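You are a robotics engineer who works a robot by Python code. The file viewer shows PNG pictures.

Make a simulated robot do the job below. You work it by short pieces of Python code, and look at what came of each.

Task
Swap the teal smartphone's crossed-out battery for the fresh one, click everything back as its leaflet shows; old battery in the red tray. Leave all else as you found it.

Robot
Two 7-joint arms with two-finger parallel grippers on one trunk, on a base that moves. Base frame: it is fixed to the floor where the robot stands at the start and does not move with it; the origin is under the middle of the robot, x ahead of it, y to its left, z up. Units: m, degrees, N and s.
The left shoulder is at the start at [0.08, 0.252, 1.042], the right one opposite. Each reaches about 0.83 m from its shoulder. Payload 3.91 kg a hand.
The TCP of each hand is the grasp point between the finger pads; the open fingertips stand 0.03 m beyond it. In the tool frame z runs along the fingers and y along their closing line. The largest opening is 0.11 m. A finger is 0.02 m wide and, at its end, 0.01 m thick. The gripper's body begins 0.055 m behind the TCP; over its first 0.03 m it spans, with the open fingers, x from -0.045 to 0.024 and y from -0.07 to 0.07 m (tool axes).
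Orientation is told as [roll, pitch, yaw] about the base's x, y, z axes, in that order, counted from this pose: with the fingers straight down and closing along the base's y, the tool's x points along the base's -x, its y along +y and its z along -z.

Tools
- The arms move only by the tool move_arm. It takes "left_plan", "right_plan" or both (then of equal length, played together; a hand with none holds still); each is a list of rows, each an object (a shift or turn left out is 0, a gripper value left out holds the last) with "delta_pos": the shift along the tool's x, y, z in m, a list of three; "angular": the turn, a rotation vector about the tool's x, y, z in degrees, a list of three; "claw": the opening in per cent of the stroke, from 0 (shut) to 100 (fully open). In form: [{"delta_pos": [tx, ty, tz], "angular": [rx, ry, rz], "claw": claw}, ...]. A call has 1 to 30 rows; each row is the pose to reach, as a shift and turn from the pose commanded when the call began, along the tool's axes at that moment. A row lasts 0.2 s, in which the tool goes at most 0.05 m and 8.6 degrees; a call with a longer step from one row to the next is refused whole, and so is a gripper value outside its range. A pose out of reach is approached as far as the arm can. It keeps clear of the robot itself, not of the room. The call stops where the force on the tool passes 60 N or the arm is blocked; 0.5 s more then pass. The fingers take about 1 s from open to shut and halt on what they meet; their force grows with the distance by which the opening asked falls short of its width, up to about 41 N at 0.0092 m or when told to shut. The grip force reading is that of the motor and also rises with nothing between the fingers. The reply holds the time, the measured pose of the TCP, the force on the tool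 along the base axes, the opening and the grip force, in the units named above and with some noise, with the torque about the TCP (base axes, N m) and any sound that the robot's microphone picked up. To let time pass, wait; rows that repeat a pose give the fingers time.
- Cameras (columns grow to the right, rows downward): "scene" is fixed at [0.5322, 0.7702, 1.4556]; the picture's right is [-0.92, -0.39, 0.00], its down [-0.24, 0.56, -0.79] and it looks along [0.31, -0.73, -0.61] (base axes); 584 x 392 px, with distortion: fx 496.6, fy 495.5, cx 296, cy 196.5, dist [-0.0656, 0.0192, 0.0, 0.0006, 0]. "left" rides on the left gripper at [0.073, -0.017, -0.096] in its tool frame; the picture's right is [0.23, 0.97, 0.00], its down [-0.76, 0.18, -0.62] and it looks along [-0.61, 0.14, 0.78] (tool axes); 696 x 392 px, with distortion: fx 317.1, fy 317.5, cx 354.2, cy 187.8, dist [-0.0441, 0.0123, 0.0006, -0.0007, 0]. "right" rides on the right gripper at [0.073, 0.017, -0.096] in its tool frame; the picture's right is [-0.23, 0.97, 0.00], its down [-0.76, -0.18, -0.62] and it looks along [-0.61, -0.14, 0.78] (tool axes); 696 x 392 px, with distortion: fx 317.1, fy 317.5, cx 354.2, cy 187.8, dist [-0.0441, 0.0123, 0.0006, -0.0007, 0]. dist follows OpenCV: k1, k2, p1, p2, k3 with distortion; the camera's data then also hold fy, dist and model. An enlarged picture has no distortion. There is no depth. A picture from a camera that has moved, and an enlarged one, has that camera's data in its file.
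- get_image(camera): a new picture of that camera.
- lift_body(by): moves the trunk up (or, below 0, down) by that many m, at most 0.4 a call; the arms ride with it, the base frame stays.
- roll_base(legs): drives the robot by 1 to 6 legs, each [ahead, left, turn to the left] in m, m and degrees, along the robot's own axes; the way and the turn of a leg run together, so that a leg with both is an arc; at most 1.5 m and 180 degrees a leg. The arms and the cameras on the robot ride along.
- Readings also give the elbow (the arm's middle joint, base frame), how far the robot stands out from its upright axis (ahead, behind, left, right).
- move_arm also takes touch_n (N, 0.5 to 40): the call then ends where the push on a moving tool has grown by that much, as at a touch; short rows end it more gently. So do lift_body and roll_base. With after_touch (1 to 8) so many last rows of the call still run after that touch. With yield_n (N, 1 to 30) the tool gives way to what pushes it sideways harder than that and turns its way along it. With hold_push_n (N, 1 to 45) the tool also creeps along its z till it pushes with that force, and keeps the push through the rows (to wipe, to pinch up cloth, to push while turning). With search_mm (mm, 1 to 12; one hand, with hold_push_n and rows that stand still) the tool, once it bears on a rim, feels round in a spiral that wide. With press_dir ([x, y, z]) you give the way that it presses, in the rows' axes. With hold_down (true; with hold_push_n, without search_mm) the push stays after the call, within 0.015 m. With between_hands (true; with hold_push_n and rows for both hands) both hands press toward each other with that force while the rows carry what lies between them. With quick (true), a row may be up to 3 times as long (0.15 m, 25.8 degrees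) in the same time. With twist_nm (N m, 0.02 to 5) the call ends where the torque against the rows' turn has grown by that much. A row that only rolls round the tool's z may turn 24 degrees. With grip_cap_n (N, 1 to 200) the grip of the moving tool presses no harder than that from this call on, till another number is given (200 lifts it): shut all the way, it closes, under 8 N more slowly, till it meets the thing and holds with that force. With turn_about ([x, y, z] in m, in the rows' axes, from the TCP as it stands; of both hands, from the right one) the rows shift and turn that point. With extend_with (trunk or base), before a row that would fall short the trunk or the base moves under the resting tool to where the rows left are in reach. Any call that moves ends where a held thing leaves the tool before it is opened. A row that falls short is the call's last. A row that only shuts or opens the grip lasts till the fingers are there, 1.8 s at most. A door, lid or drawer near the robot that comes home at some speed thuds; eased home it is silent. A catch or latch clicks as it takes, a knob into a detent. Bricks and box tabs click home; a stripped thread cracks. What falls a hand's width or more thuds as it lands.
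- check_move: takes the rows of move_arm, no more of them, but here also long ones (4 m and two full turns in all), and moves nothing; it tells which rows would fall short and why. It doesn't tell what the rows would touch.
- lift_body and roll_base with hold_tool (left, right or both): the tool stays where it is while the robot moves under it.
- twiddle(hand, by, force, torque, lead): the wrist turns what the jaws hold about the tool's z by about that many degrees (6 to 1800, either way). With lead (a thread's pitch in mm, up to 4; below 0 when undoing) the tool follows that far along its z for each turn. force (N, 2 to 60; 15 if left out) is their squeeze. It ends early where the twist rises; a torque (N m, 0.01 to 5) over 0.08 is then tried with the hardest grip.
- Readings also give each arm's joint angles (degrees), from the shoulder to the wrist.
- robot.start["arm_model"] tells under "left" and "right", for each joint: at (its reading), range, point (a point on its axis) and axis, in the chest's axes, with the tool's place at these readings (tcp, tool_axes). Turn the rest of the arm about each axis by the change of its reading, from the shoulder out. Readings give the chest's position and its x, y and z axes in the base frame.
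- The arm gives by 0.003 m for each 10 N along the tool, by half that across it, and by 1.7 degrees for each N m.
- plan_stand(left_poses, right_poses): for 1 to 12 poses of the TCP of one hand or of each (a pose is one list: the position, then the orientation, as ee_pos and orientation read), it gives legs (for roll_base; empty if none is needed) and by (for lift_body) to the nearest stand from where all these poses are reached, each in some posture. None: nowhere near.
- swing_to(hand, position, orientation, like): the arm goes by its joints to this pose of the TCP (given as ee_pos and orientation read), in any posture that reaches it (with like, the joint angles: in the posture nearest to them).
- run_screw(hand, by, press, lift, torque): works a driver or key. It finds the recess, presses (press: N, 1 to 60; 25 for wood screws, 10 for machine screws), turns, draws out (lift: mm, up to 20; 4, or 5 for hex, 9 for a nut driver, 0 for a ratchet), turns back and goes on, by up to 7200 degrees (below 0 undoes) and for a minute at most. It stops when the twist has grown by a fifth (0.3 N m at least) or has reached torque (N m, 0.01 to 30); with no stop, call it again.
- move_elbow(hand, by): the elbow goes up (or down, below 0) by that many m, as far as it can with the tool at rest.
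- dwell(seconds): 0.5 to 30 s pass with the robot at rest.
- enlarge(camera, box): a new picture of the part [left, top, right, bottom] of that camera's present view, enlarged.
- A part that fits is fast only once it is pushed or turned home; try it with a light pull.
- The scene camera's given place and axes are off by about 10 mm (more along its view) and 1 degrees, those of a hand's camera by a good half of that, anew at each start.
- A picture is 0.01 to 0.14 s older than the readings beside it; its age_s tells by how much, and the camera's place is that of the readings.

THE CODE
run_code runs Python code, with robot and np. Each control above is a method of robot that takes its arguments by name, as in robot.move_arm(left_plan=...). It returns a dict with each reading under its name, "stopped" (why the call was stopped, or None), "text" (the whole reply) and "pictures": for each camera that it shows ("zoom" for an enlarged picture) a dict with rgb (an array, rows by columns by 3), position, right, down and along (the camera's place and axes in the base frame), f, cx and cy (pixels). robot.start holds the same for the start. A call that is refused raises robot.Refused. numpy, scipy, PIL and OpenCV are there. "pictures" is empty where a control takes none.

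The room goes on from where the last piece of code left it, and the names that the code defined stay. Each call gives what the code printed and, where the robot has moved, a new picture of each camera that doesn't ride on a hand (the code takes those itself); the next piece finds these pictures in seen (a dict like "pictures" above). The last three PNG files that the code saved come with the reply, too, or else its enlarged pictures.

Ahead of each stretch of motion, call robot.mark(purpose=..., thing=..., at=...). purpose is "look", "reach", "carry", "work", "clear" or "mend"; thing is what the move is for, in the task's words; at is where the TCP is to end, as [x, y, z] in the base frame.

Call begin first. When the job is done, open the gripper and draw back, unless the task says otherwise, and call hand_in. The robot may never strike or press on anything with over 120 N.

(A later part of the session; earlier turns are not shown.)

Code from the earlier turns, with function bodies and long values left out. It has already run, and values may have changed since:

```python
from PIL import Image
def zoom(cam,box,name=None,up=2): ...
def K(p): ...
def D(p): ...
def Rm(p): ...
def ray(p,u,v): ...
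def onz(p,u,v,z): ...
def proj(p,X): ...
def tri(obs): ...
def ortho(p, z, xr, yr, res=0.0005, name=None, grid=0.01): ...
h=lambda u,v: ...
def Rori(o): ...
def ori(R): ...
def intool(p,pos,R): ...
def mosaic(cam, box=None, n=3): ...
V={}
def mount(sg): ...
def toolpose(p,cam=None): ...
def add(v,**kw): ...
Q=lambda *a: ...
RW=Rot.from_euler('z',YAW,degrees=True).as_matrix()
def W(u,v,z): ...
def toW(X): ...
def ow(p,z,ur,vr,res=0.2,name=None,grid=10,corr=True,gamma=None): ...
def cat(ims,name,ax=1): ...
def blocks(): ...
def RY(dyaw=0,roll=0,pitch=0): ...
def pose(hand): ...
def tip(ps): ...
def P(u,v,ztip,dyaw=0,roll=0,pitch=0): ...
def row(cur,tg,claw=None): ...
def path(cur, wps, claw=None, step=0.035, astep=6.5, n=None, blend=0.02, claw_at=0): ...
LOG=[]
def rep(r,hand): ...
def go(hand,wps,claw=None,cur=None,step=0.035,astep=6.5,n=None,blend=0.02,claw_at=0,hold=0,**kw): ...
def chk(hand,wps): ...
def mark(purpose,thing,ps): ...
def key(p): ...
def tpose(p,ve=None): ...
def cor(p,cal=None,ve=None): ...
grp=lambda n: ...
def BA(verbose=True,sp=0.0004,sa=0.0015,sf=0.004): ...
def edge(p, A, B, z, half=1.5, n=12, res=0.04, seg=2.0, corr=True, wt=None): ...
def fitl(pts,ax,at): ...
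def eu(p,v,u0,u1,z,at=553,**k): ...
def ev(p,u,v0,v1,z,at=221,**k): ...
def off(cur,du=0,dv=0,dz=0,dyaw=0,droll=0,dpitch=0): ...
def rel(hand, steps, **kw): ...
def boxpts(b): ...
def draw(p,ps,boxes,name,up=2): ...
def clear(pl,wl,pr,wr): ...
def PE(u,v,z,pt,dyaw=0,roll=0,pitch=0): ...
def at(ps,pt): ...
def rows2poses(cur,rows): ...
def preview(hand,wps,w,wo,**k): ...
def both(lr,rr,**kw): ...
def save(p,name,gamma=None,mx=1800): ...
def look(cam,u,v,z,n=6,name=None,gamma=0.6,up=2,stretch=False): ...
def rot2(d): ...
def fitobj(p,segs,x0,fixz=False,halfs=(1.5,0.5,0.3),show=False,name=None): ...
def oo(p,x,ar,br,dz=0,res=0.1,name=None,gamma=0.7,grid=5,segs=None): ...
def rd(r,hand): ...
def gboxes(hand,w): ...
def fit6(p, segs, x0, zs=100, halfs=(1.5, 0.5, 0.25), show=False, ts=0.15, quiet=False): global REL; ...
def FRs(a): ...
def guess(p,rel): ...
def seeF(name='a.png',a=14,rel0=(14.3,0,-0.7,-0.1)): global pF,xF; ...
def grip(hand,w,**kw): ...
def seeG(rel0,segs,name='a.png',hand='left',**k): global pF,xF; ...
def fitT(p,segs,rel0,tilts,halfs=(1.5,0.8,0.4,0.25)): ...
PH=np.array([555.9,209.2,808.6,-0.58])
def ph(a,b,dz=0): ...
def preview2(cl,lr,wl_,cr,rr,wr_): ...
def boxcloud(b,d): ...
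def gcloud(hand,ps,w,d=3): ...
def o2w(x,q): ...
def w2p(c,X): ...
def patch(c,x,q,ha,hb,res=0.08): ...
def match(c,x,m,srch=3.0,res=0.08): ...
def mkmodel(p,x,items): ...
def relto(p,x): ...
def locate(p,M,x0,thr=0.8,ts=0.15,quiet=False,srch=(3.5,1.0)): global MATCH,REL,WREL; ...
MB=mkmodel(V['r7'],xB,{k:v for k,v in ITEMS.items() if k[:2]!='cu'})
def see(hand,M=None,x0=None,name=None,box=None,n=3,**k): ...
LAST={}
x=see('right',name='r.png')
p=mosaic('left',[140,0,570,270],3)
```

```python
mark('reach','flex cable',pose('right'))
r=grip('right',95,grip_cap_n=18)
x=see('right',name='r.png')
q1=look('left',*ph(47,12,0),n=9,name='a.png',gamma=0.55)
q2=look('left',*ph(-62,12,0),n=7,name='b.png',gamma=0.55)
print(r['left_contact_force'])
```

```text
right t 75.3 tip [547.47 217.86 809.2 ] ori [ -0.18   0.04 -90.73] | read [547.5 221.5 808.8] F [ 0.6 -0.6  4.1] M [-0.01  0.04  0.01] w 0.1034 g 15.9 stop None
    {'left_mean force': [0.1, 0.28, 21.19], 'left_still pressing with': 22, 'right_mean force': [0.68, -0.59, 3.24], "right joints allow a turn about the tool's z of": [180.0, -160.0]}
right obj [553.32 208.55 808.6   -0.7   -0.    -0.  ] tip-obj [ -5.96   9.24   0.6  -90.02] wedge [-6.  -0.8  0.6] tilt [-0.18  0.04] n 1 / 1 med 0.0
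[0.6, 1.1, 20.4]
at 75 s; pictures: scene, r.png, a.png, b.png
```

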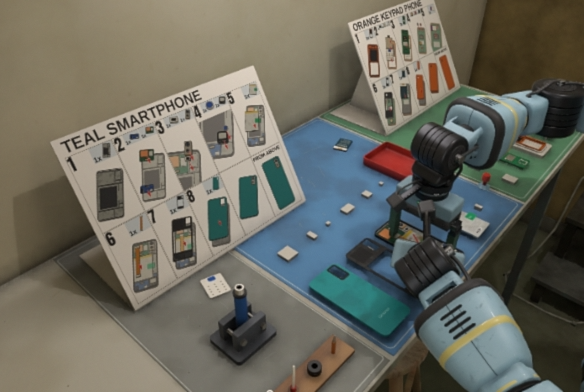

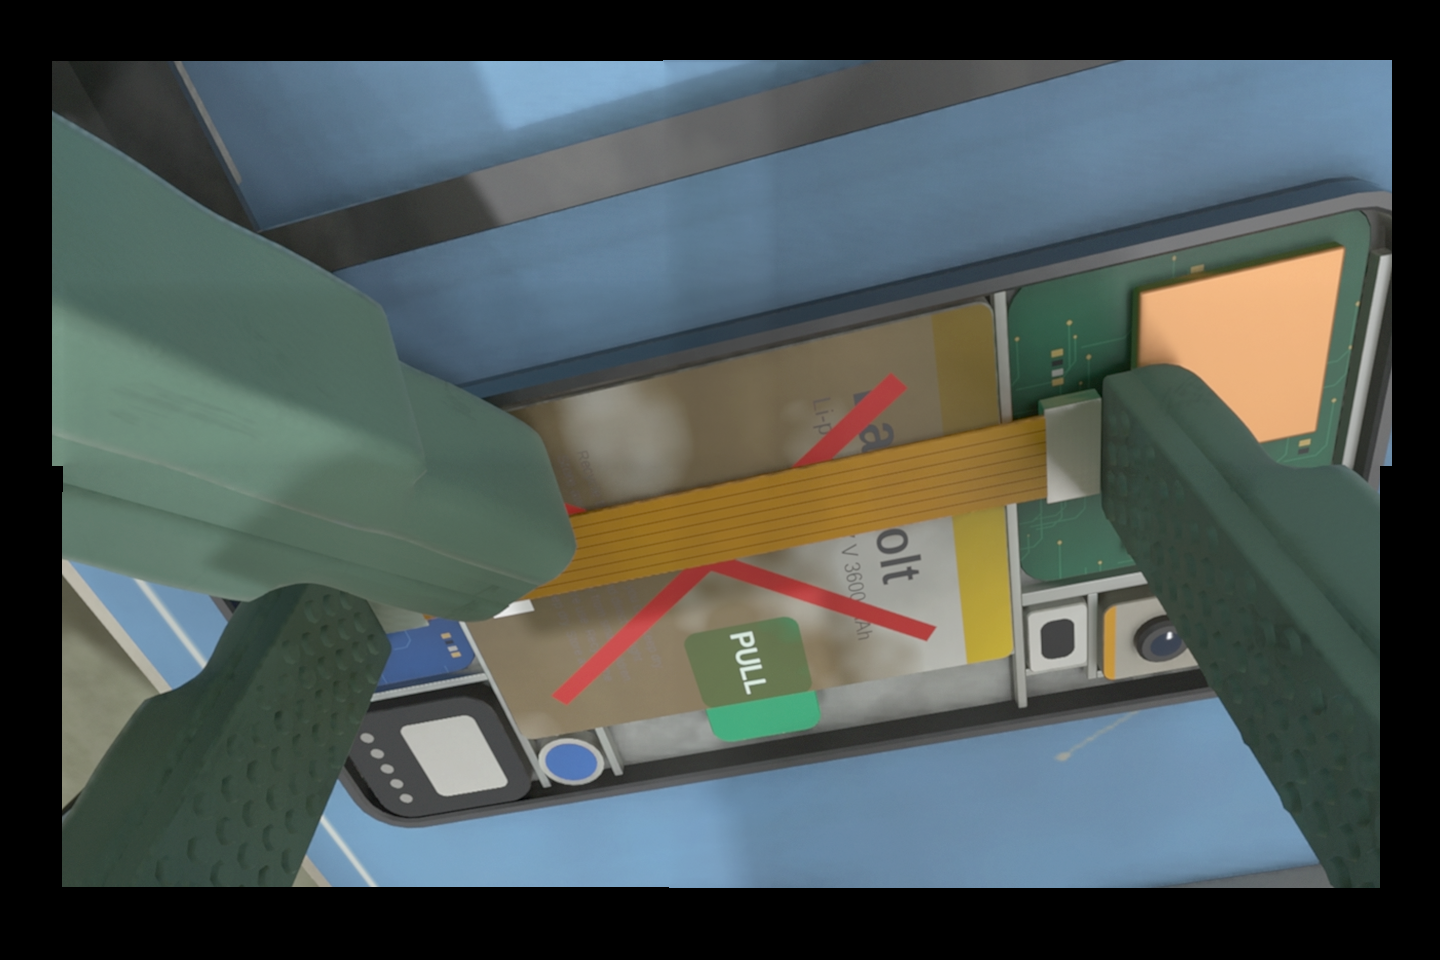

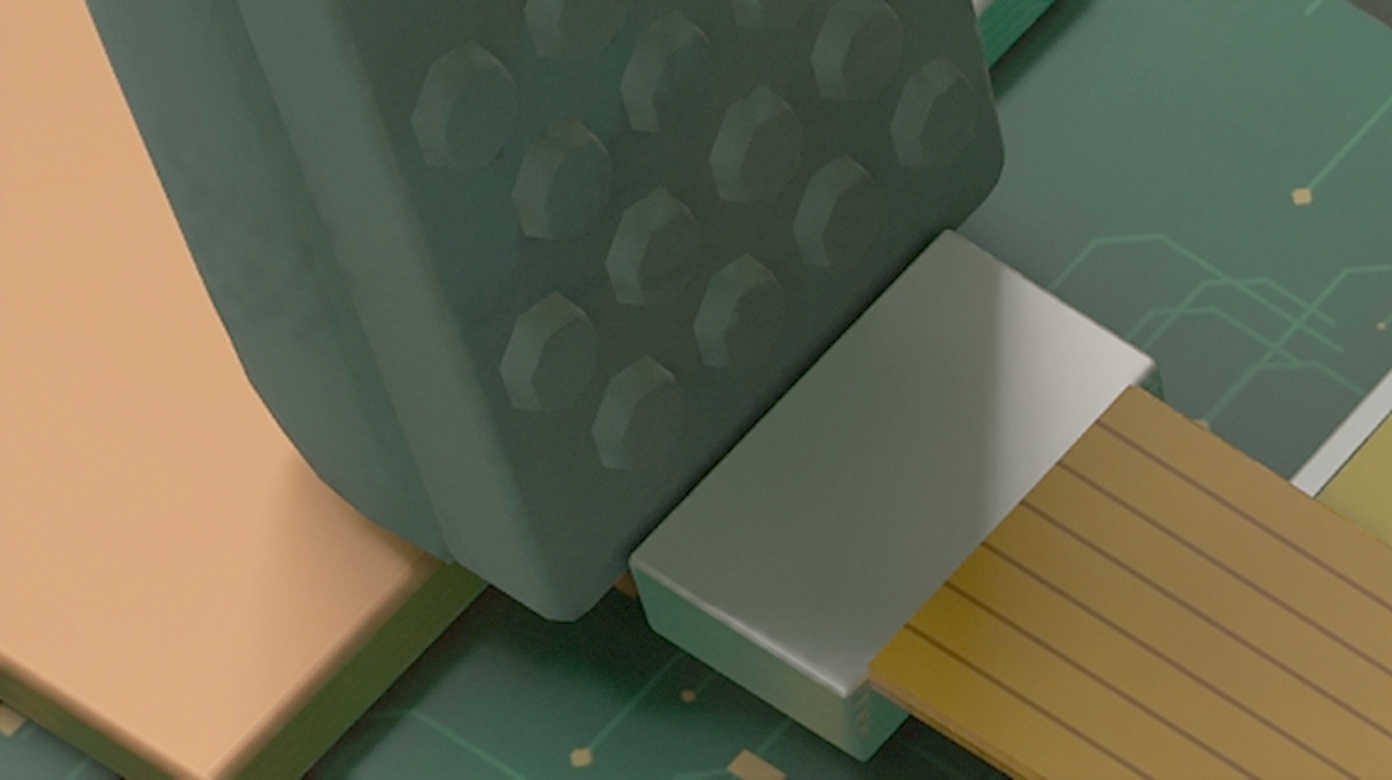

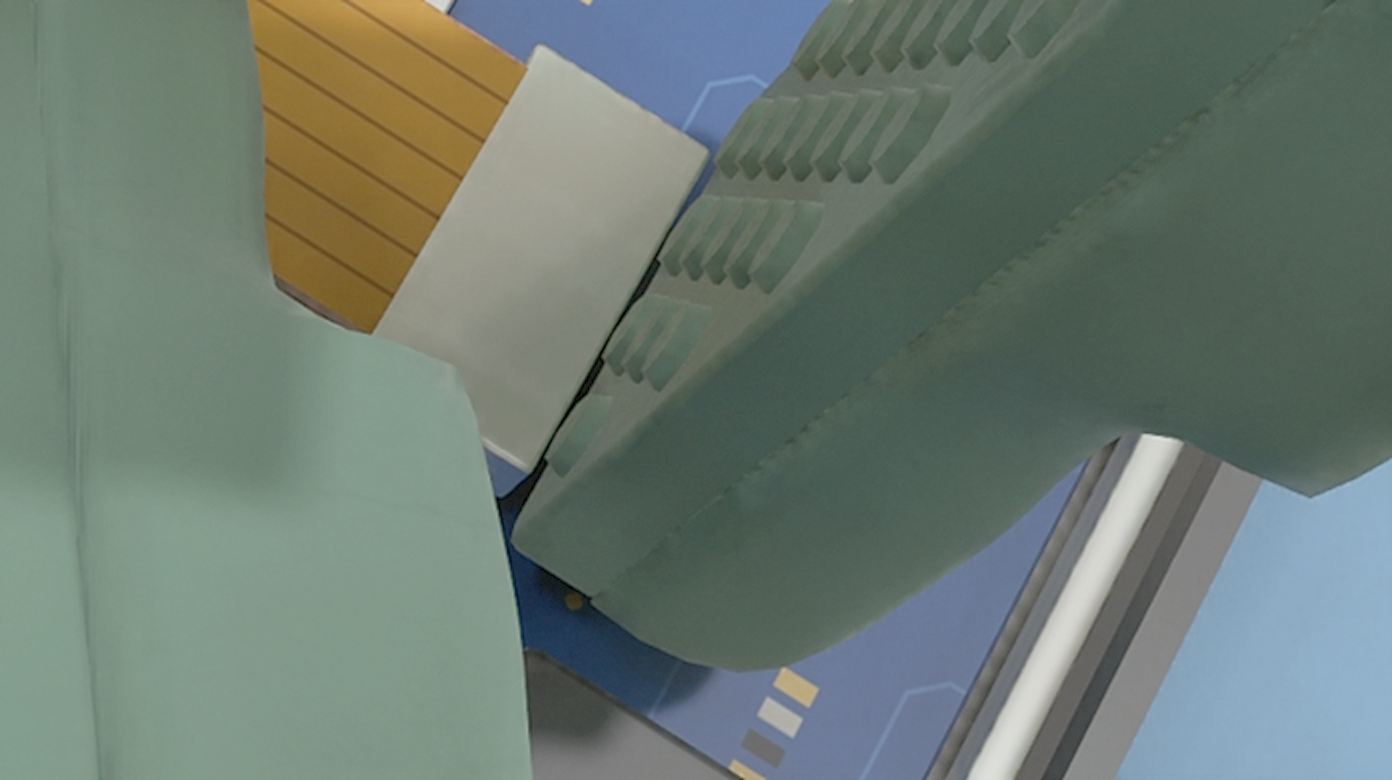

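```python
def see(hand,M=None,x0=None,name=None,box=None,n=3,**k):
    p=mosaic(hand,box or [140,0,570,270],n); LAST[hand]=p
    if name: save(p,name,0.7)
    k.setdefault('srch',(7,3,1.0))
    return locate(p,M or MB,PH if x0 is None else x0,**k)
x=see('right'); V['rFlexSeated']=LAST['right']; REL_FLEX=REL.copy(); X_FLEXSEAT=x.copy()
xl=see('left'); V['lFlexSeated']=LAST['left']
for i in range(3): print(tip(pose('right')).round(2),tip(pose('left')).round(2))
print(list(MB.keys()), list(MATCH.keys()))
print([ (l[0],tip(l[1]).round(1).tolist(), l[2]['time']) for l in LOG[-6:]])
```

```text
right obj [554.16 206.   809.81  -0.61   0.05  -0.24] tip-obj [ -6.82  11.79  -0.56 -90.12] wedge [-6.8  1.8 -0.6] tilt [-0.18  0.04] n 12 / 13 med 0.14
left obj [556.64 207.49 808.13  -0.6    0.04  -0.14] tip-obj [-31.69  21.83   7.25 111.7 ] wedge [-33.8  27.2  -0.9] tilt [-1.01 54.74] n 9 / 10 med 0.26
[547.47 217.86 809.2 ] [525.18 229.64 815.3 ]
[547.47 217.86 809.2 ] [525.18 229.64 815.3 ]
[547.47 217.86 809.2 ] [525.18 229.64 815.3 ]
['flash', 'spk1', 'spk2', 'spk3', 'spk4', 'dots', 'motor', 'smd1', 'smd2', 'smd3', 'via', 'via2', 'cam', 'si', 'b1', 'b2', 'b3', 'b4', 'b5', 'smd4', 'via3', 'via4'] ['flash', 'spk1', 'spk2', 'spk3', 'smd3', 'via', 'b1', 'smd4', 'via3', 'via4']
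[('left', [575.3, 302.5, 810.2], 67.3), ('left', [522.4, 233.3, 826.2], 71.7), ('right', [548.4, 220.0, 820.4], 71.7), ('left', [525.4, 229.9, 815.4], 73.0), ('right', [547.1, 220.9, 809.4], 74.4), ('right', [547.5, 217.9, 809.2], 75.3)]
at 75 s; pictures: 856_zoom.png, 857_zoom.png, 858_zoom.png
```

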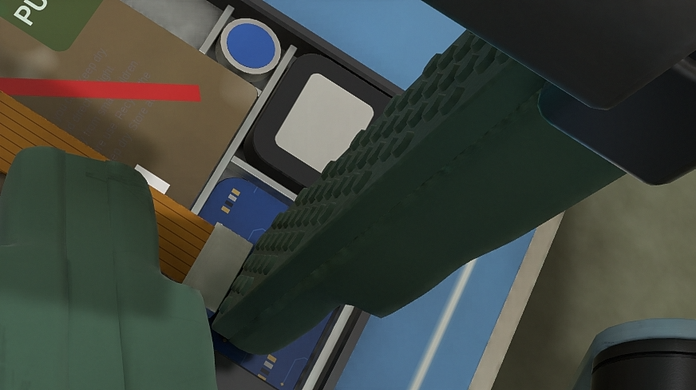

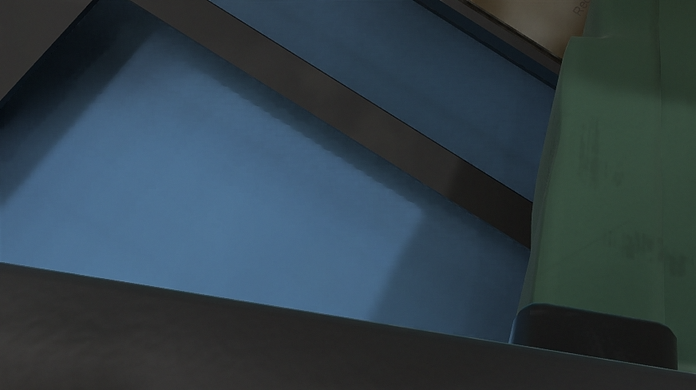

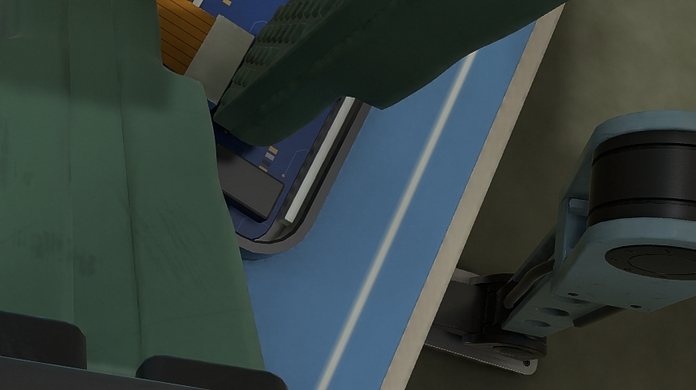

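```python
mark('work','flex cable',off(pose('right'),dz=6))
r=rel('right',[(0,0,z,0) for z in (1.5,3,4.5,6,7,7.5)])
x=see('right',name='r.png')
xl=see('left',name='l.png')
print(r['left_contact_force'])
```

```text
right t 76.3 tip [547.53 219.85 811.85] ori [ -0.07   0.13 -90.81] | read [547.1 220.  812.6] F [ 0.3 -0.4  0. ] M [ 0.04 -0.01 -0.02] w 0.0947 g 0.1 stop stopped in row 4 (right hand): the held thing left the tool; the commanded pose is now the measured one
    {'left_still pressing with': 22, "right joints allow a turn about the tool's z of": [180.0, -160.0], 'stopped in row 4 (right hand)': 'the held thing left the tool; the commanded pose is now the measured one'}
right obj [553.91 207.9  807.96  -0.72   0.01  -0.4 ] tip-obj [ -6.53  11.87   3.98 -90.08] wedge [-6.5  1.9  3.9] tilt [-0.07  0.13] n 9 / 10 med 0.12
left obj [556.92 207.29 807.66  -0.69   0.02  -0.37] tip-obj [-31.91  21.96   7.81 111.79] wedge [-34.1  27.3  -0.3] tilt [-1.   54.76] n 7 / 9 med 0.69
[-0.4, -0.3, 21.0]
at 76 s; pictures: scene, r.png, l.png
```

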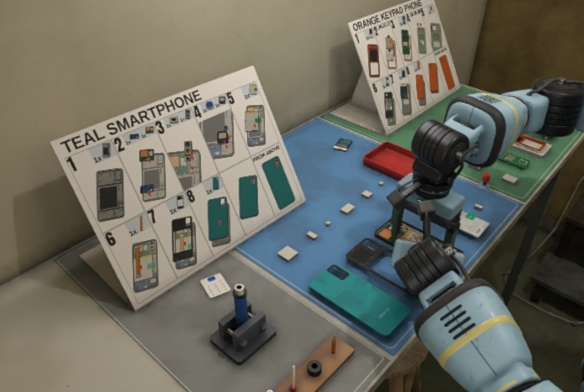

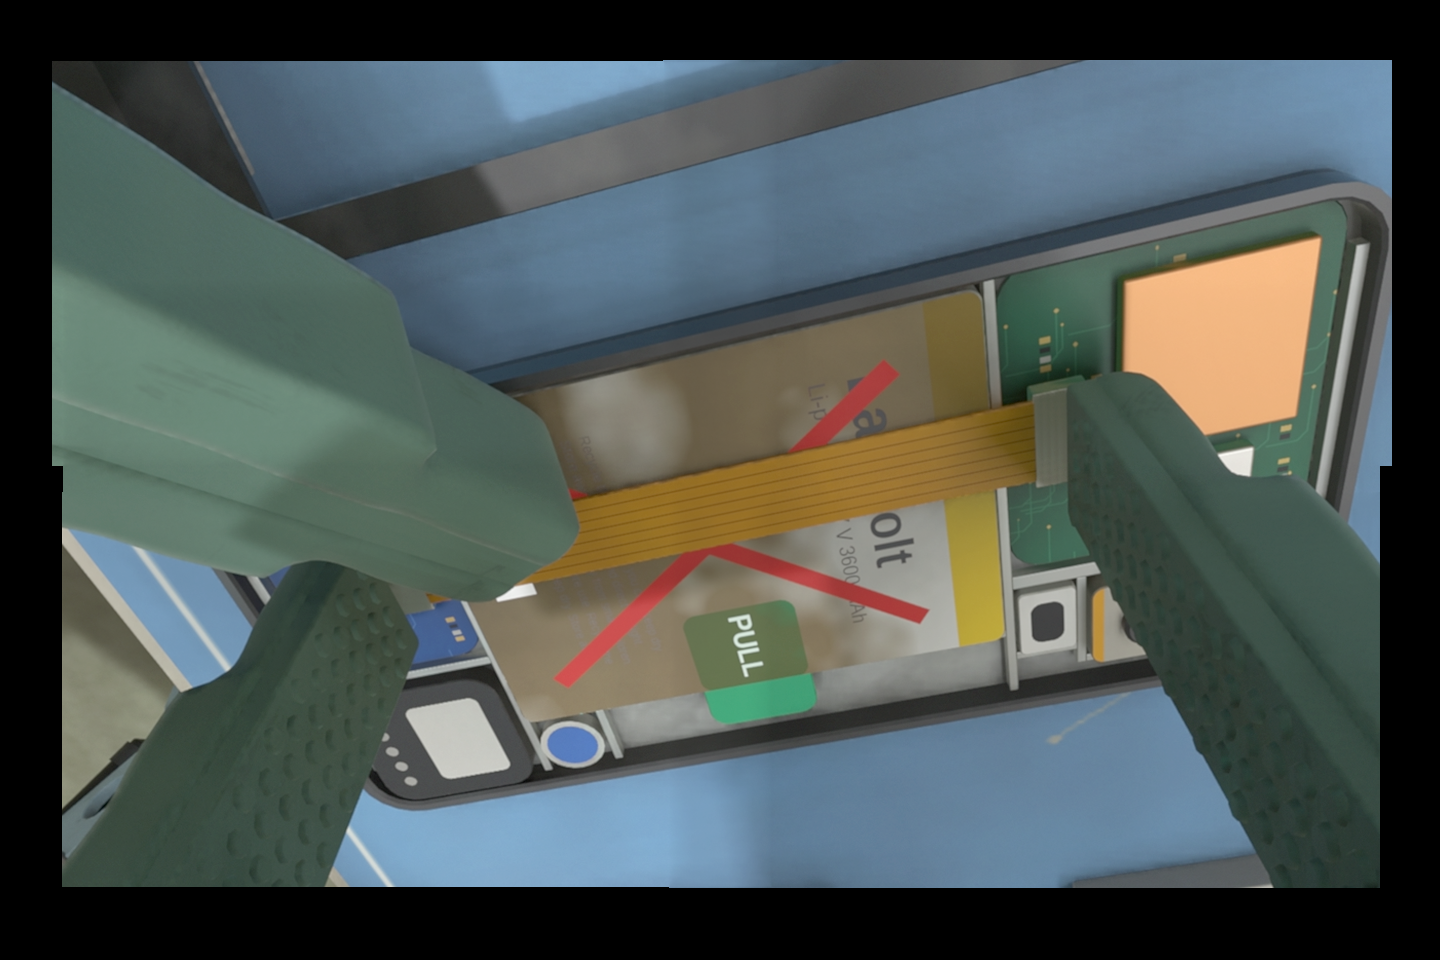

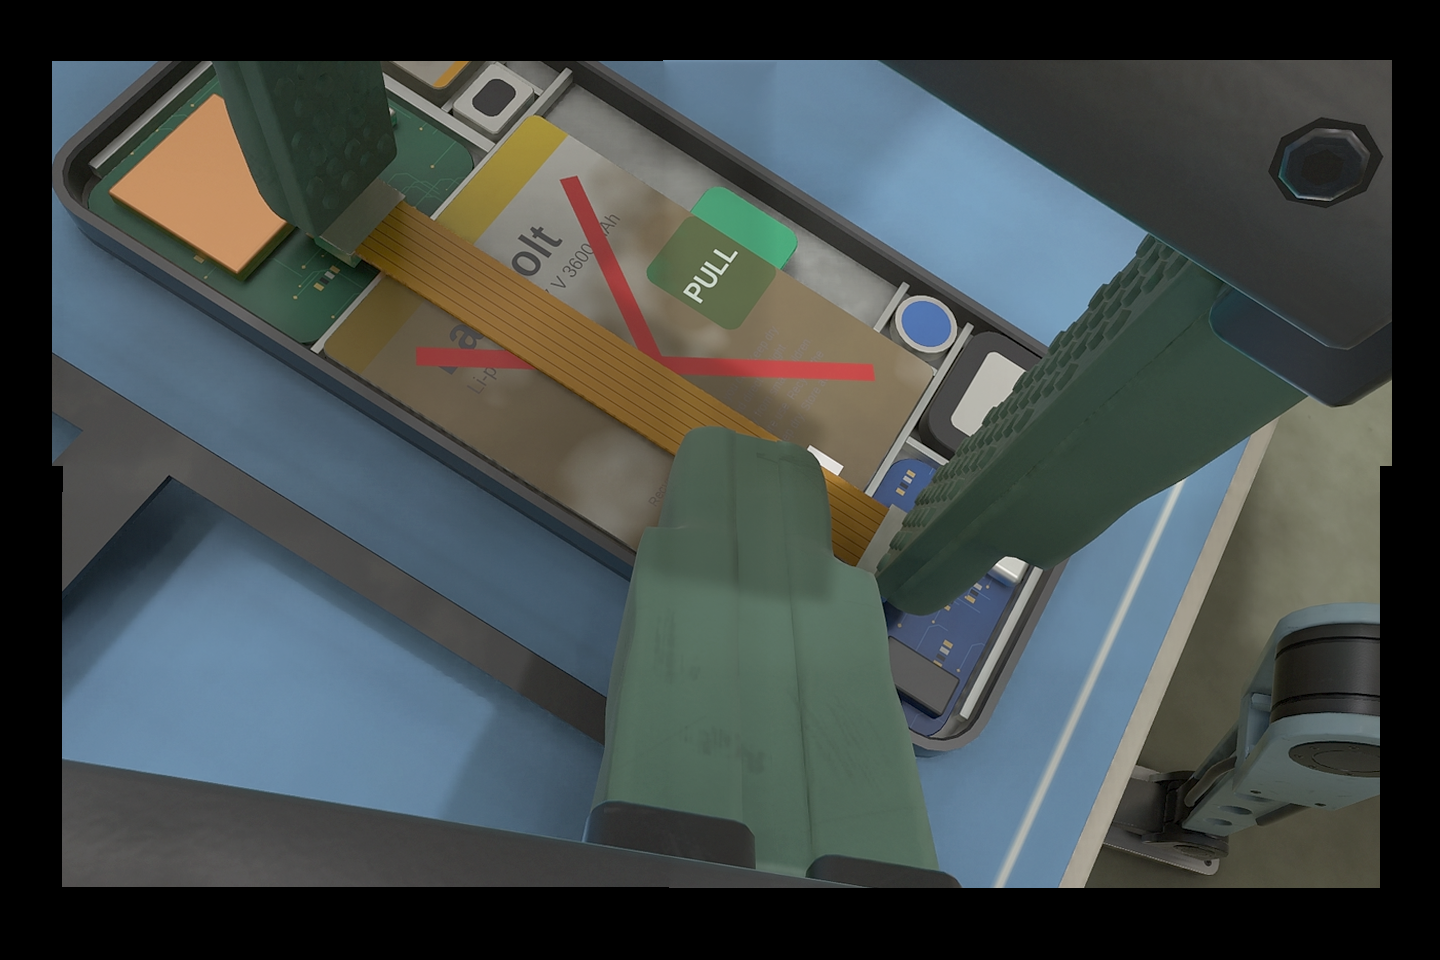

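```python
for h,ps,r in LOG:
    print(h[0],r['time'],tip(ps).round(1),'F',(np.array(r[h+'_contact_force'])@RW).round(1),'w',r[h+'_width'],'g',r[h+'_finger_force'],(r['stopped'] or '')[:60],r.get('heard',''))
im=oo(V['r7'],locate(V['r7'],MB,PH,srch=(7,3,1)),(-85,85),(-40,40),0,0.12,'a.png')
im=oo(V['l13'],locate(V['l13'],MB,PH,srch=(7,3,1)),(-85,85),(-40,40),0,0.12,'b.png')
q=look('scene',545,-70,815,n=8,name='c.png')
print(list(V.keys()))
```

```text
l 2.5 [556.  218.4 866. ] F [-0.3  0.4 -0.3] w 0.0901 g 0.0  
l 3.9 [551.8 220.7 804.6] F [ 0.1 -0.2 -0.7] w 0.0901 g 0.1  
l 5.3 [552.3 221.3 806.5] F [ 0.9 -0.7  0. ] w 0.0763 g 15.9  
l 7.1 [552.7 221.1 812.7] F [-0.4 -1.  -1.7] w 0.0763 g 16.0  
l 8.3 [551.1 206.8 807.4] F [ 0.6 -0.4 -1.8] w 0.0763 g 16.0  
l 12.4 [552.8 207.7 806.5] F [ 0.7  0.9 -0.2] w 0.0763 g 16.4  
r 12.4 [613.3 170.6 836.7] F [-0.1 -0.1  0.3] w 0.0001 g 32.2  
r 13.7 [615.5 193.8 819.7] F [-0.3  0.1  0.5] w 0.0001 g 31.8  
r 14.7 [614.  193.7 817.1] F [-0.7 -0.7 18. ] w 0.0001 g 31.5  
l 16.4 [552.8 207.2 811.6] F [-0.2  0.3 -0.2] w 0.0758 g 24.3  pop
r 16.4 [613.8 193.8 817.2] F [-0.7  0.4 17.4] w 0.0001 g 31.5  pop
r 17.6 [616.  165.4 840. ] F [ 0.8  0.4 -0.3] w 0.0001 g 31.9  
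l 20.3 [556.7 404.9 814.3] F [-0.3  0.2 -0.8] w 0.0758 g 23.9  
l 21.9 [557.1 403.5 811.2] F [-0.3 -0.7  0.3] w 0.0758 g 24.0 stopped in row 6 (left hand): the force on the tool changed  
l 22.6 [557.1 403.6 811.2] F [-0.7  1.1 -0.3] w 0.0868 g 0.1  
l 24.7 [552.2 209.1 813.5] F [-0.2 -0.8  0.3] w 0.0648 g 0.1  
r 26.1 [614.3 190.8 817.6] F [0.6 0.3 0.6] w 0.0001 g 32.1  
r 27.1 [613.6 192.  817.8] F [ 0.7 -0.5 16.3] w 0.0001 g 31.9  
l 29.0 [554.4 205.5 810.9] F [-0.3 -0.2 -0.3] w 0.0648 g 0.0 stopped in row 7 (left hand): the force on the tool changed  
l 31.4 [554.3 209.  810.1] F [-0.   0.3 -0.6] w 0.0798 g 0.0  
l 32.0 [553.7 208.6 809.6] F [0.3 0.2 0.4] w 0.0771 g 0.0  
l 32.9 [554.8 207.4 809.6] F [ 0.8 -1.1  0.6] w 0.0727 g 13.2  
l 34.9 [553.9 208.4 811.4] F [-0.9 -0.5  0.4] w 0.0473 g 0.1 stopped in row 5 (left hand): the held thing left the tool;  
r 34.9 [613.4 192.4 817.4] F [-1.2  0.  17.8] w 0.0001 g 31.8 stopped in row 5 (left hand): the held thing left the tool;  
r 37.9 [613.6 193.  818.4] F [-0.6 -0.2 25.2] w 0.0001 g 31.7  
l 39.8 [568.1 207.2 809.4] F [-0.3 -0.1  0.5] w 0.0803 g 0.1  
l 40.4 [567.7 207.7 810.4] F [-0.2  0.5 -0.1] w 0.0773 g 0.0  
l 41.1 [568.4 208.7 810.8] F [1.  1.5 1.8] w 0.0731 g 7.9  
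l 41.7 [568.7 207.3 809.7] F [-0.3 -0.4 -0.7] w 0.076 g 0.1  
l 42.2 [568.7 207.2 808.6] F [ 0.2 -0.3 -0.5] w 0.076 g 0.1  
l 42.7 [569.4 207.6 809.1] F [-0.2 -0.3 -0.7] w 0.076 g 0.1  
l 43.5 [569.8 206.9 809.7] F [ 0.7  0.3 -0.5] w 0.0737 g 11.2  
l 44.8 [569.2 208.7 810.4] F [ 0.1 -0.5 -0.7] w 0.0639 g 0.0 stopped in row 2 (left hand): the held thing left the tool;  
r 44.8 [614.  193.  818.4] F [ 0.6 -0.4 25.3] w 0.0001 g 32.1 stopped in row 2 (left hand): the held thing left the tool;  
l 45.9 [570.1 208.  809.9] F [ 2.2 -0.1  5.7] w 0.0639 g 0.0  
l 46.8 [568.  207.9 809.6] F [-0.2  0.3  0.2] w 0.0785 g 0.1  
l 48.0 [569.4 207.3 810.2] F [-0.6  1.6  0.9] w 0.0735 g 11.7  
l 48.6 [569.7 208.  808.9] F [2.2 2.9 2.3] w 0.0735 g 11.7  
l 49.4 [569.5 207.5 807.9] F [0.1 1.1 5.4] w 0.0735 g 12.0  
l 50.3 [569.6 207.5 807.9] F [-0.1 -2.3 -0.4] w 0.073 g 38.8  
r 50.3 [615.1 191.3 817.5] F [-0.4  0.3 26. ] w 0.0001 g 31.1  
l 51.4 [570.3 208.5 806.7] F [-0.6  0.3 -5.5] w 0.073 g 39.3  
r 51.4 [615.3 191.4 817.7] F [ 0.2 -1.  25.9] w 0.0001 g 31.8  
l 52.0 [569.9 207.4 806.6] F [-3.  -1.8  0.4] w 0.073 g 38.9  
r 52.7 [614.2 190.5 817.3] F [0.8 1.1 4.9] w 0.0001 g 31.3  
r 55.4 [529.3 192.3 819.9] F [ 0.5 -0.  -0.3] w 0.0001 g 32.1  
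l 55.4 [572.4 208.8 806.9] F [ 2.6 -1.   3.4] w 0.073 g 38.7  
r 56.4 [537.8 196.5 817.6] F [-0.6  0.4  0. ] w 0.0001 g 31.9  
r 57.6 [538.5 197.5 815.1] F [ 0.8  0.6 31.1] w 0.0001 g 31.8  
l 57.6 [572.2 208.8 806.8] F [ 5.5 -0.5  2.3] w 0.073 g 39.3  
l 58.7 [572.6 209.5 806.3] F [  0.2   2.4 -11.7] w 0.073 g 38.6  
r 58.7 [538.6 197.5 815.2] F [-0.7 -0.4 30.6] w 0.0001 g 31.6  
l 59.4 [572.4 209.4 806.4] F [  3.4   1.4 -17.7] w 0.073 g 38.9  
r 59.4 [537.9 197.7 817.6] F [-0.5 -0.8 31.3] w 0.0001 g 31.7  
l 60.3 [573.1 207.6 817.1] F [ 0.8 -1.  -4.6] w 0.0722 g 37.0  pop
r 60.3 [537.7 197.7 815.6] F [ 0.5 -0.7 31.9] w 0.0001 g 32.3  pop
r 61.9 [539.2 153.4 852.3] F [ 0.3 -0.2  0.2] w 0.0001 g 32.1  
l 61.9 [575.2 209.8 816.7] F [-0.5 -0.5  0. ] w 0.0722 g 35.7  
l 64.3 [571.1 297.4 815.5] F [-0.3  0.7 -0.1] w 0.0722 g 36.0  
l 66.2 [572.3 296.3 810. ] F [ 0.3 -0.8  0. ] w 0.0722 g 36.7 stopped in row 7 (left hand): the force on the tool changed  
l 67.3 [575.3 302.5 810.2] F [-0.5  0.2  0.7] w 0.0794 g 0.0  
l 71.7 [522.4 233.3 826.2] F [-1.   0.5 -0.4] w 0.0 g 32.1  
r 71.7 [548.4 220.  820.4] F [ 0.3 -0.1 -0.6] w 0.1098 g 0.0  
l 73.0 [525.4 229.9 815.4] F [ 0.9  1.2 22.2] w 0.0 g 31.4  
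r 74.4 [547.1 220.9 809.4] F [ 1.4 -0.7  4.2] w 0.1097 g 0.0  
r 75.3 [547.5 217.9 809.2] F [ 0.6 -0.6  4.1] w 0.1034 g 15.9  
r 76.3 [547.5 219.9 811.9] F [ 0.3 -0.4  0. ] w 0.0947 g 0.1 stopped in row 4 (right hand): the held thing left the tool; 
right obj [554.87 209.13 808.59  -0.59  -0.01  -0.19] tip-obj [-15.08 -55.42  43.22 -89.87] wedge [-15.1 -61.1  35. ] tilt [ 0.06 55.07] n 20 / 20 med 0.02
left obj [555.68 208.36 808.3   -0.61  -0.04   0.05] tip-obj [-33.54  24.59  17.86 112.61] wedge [-35.8  30.1   9.8] tilt [ 0.23 53.4 ] n 12 / 12 med 0.13
['s0', 'l0', 'r0', 'l1', 's1', 'r1', 'l2', 's2', 'l3', 'l4', 'r2', 'l5', 'r3', 'l6', 'l7', 'r4', 'l8', 'l9', 'l10', 'l11', 'r5', 'lF', 'lT', 'r6', 'r7', 'l12', 'r8', 'l13', 'rFlexSeated', 'lFlexSeated']
at 76 s; pictures: a.png, b.png, c.png
```

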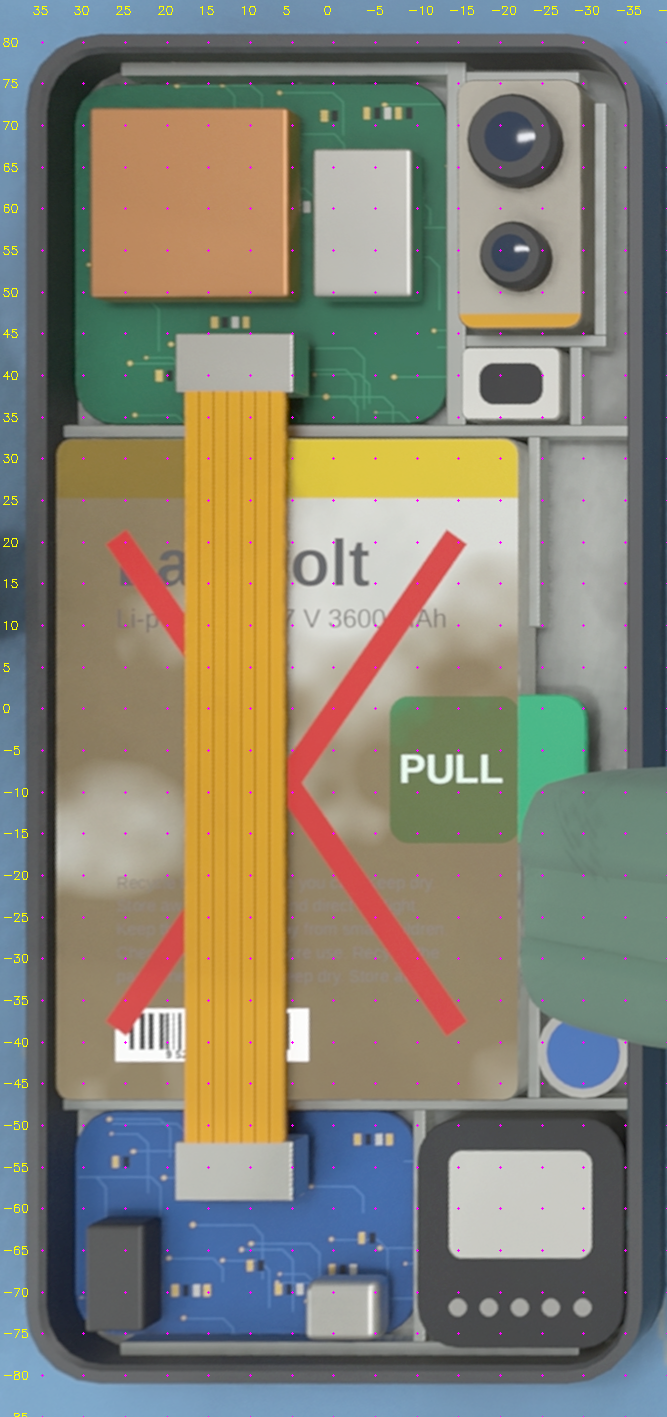

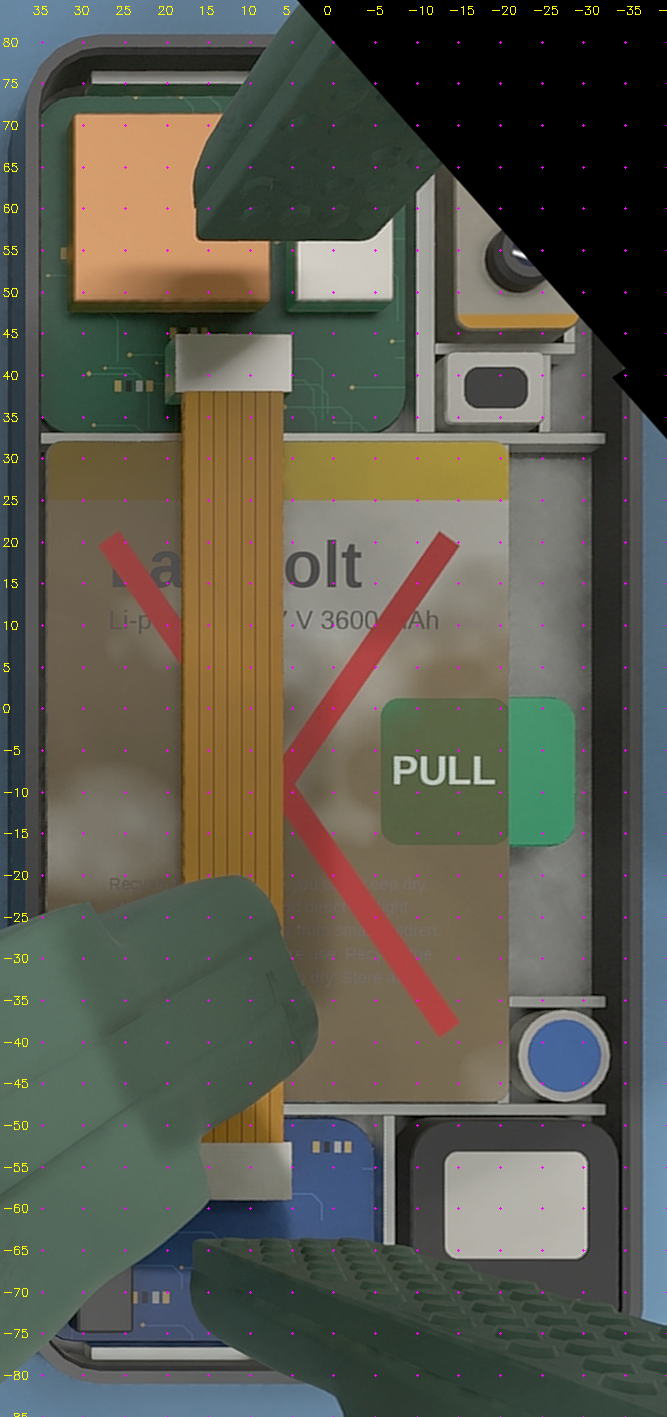

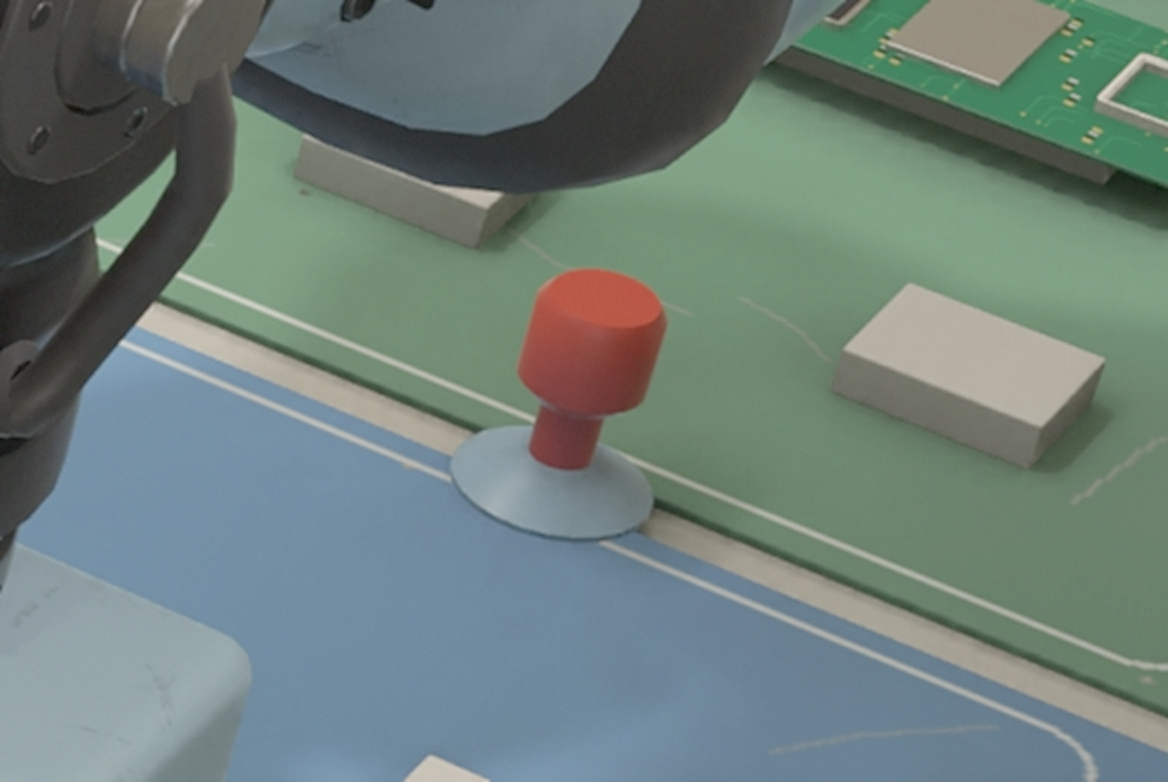

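```python
pr=LAST['right']; pl=LAST['left']; V['rSlip']=pr; V['lSlip']=pl
xr=locate(pr,MB,PH,srch=(7,3,1),ts=0.3); xl=locate(pl,MB,PH,srch=(7,3,1),ts=0.3)
x7=locate(V['r7'],MB,PH,srch=(7,3,1))
ql=look('left',*ph(-70,0,0),n=7); 
a=oo(ql,xl,(-82,-58),(-12,32),-1.0,0.05,gamma=0.6); b=oo(V['r7'],x7,(-82,-58),(-12,32),-1.0,0.05,gamma=0.6)
Image.fromarray(np.vstack([a,b])).save('a.png')
ql=look('left',*ph(42,12,4),n=7); qr=look('right',*ph(42,12,4),n=7)
a=oo(ql,xl,(34,56),(-4,28),4.0,0.04,gamma=0.5); b=oo(qr,xr,(34,56),(-4,28),4.0,0.04,gamma=0.5)
Image.fromarray(np.hstack([a,b])).save('b.png')
```

```text
right obj [553.93 207.86 807.89  -0.76  -0.03  -0.51] tip-obj [ -6.55  11.9    4.07 -90.05] wedge [-6.6  1.9  4. ] tilt [-0.07  0.13] n 9 / 10 med 0.12
left obj [556.91 207.39 807.87  -0.89  -0.3   -0.65] tip-obj [-31.98  21.75   7.52 111.99] wedge [-34.1  27.1  -0.6] tilt [-1.   54.76] n 9 / 10 med 0.67
right obj [554.87 209.13 808.59  -0.59  -0.01  -0.19] tip-obj [-15.08 -55.42  43.22 -89.87] wedge [-15.1 -61.1  35. ] tilt [ 0.06 55.07] n 20 / 20 med 0.02
at 76 s; pictures: a.png, b.png
```

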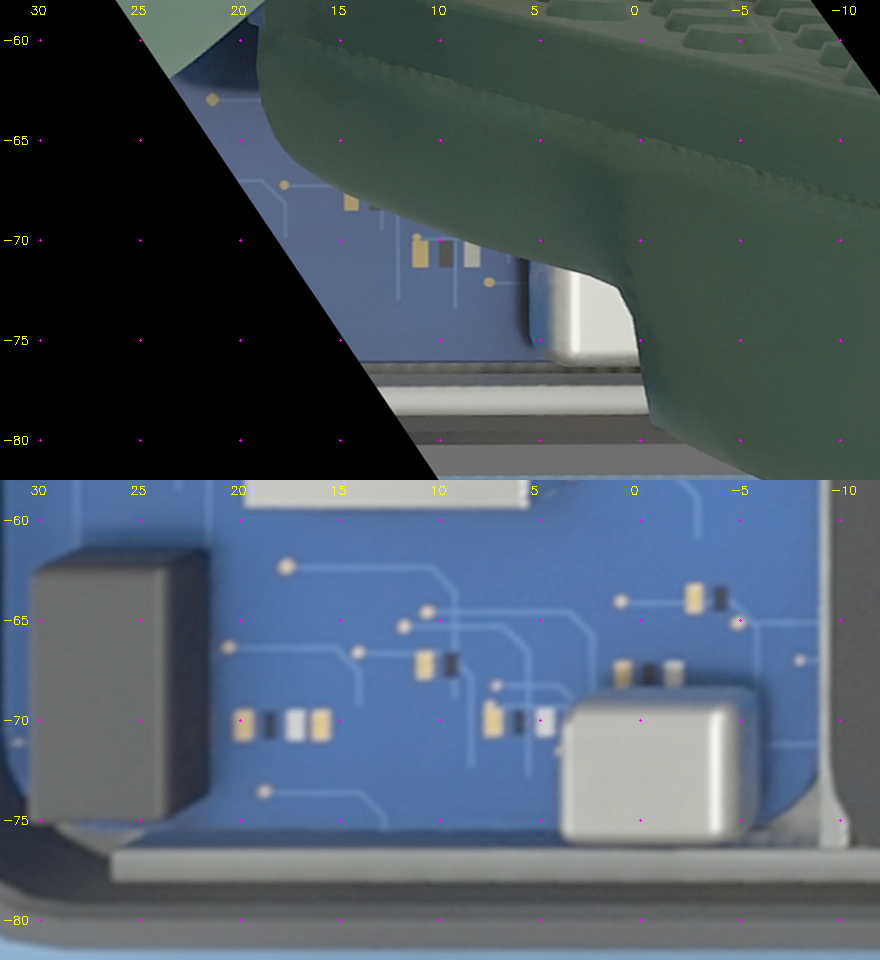

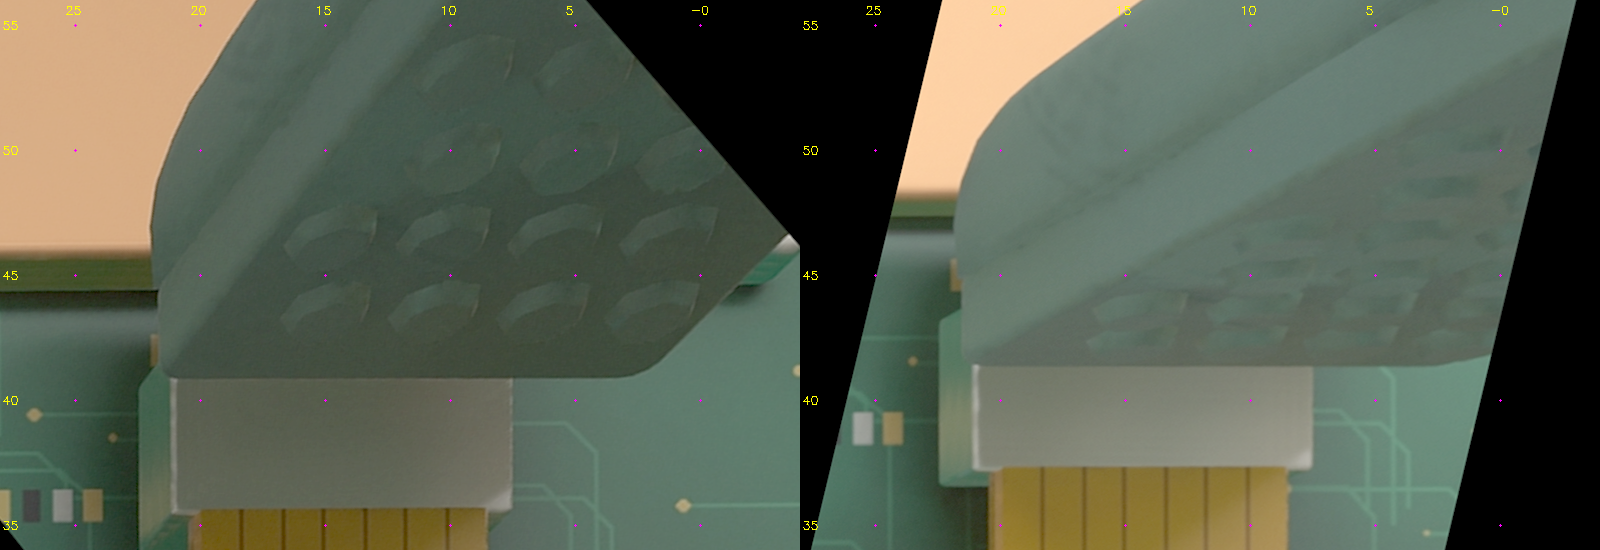

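```python
def camin(p,x):
    C=toW(cor(p,ve={})['position']); return np.r_[(C[:2]-x[:2])@rot2(x[3]),C[2]-x[2]]
xr=locate(V['rFlexSeated'],MB,PH,srch=(7,3,1),ts=0.05); xl=locate(V['lFlexSeated'],MB,PH,srch=(7,3,1),ts=0.05)
print(camin(V['rFlexSeated'],xr),camin(V['lFlexSeated'],xl))
a=oo(V['lFlexSeated'],xl,(34,56),(-4,28),0,0.04,gamma=0.45,grid=1000); b=oo(V['rFlexSeated'],xr,(34,56),(-4,28),0,0.04,gamma=0.45,grid=1000)
c=oo(V['lFlexSeated'],xl,(-70,-48),(-4,28),0,0.04,gamma=0.45); d=oo(V['rFlexSeated'],xr,(-70,-48),(-4,28),0,0.04,gamma=0.45)
Image.fromarray(np.vstack([np.hstack([a,b]),np.hstack([c,d])])).save('b.png')
```

```text
right obj [554.14 206.04 809.89  -0.57   0.06  -0.06] tip-obj [ -6.79  11.75  -0.68 -90.15] wedge [-6.8  1.8 -0.7] tilt [-0.18  0.04] n 12 / 13 med 0.23
left obj [556.63 207.49 808.14  -0.58   0.02  -0.03] tip-obj [-31.68  21.83   7.18 111.69] wedge [-33.8  27.2  -1. ] tilt [-1.01 54.74] n 9 / 10 med 0.3
[ 10.4135  79.3212 112.2454] [-39.3059  83.9567 130.7495]
at 76 s; pictures: b.png
```

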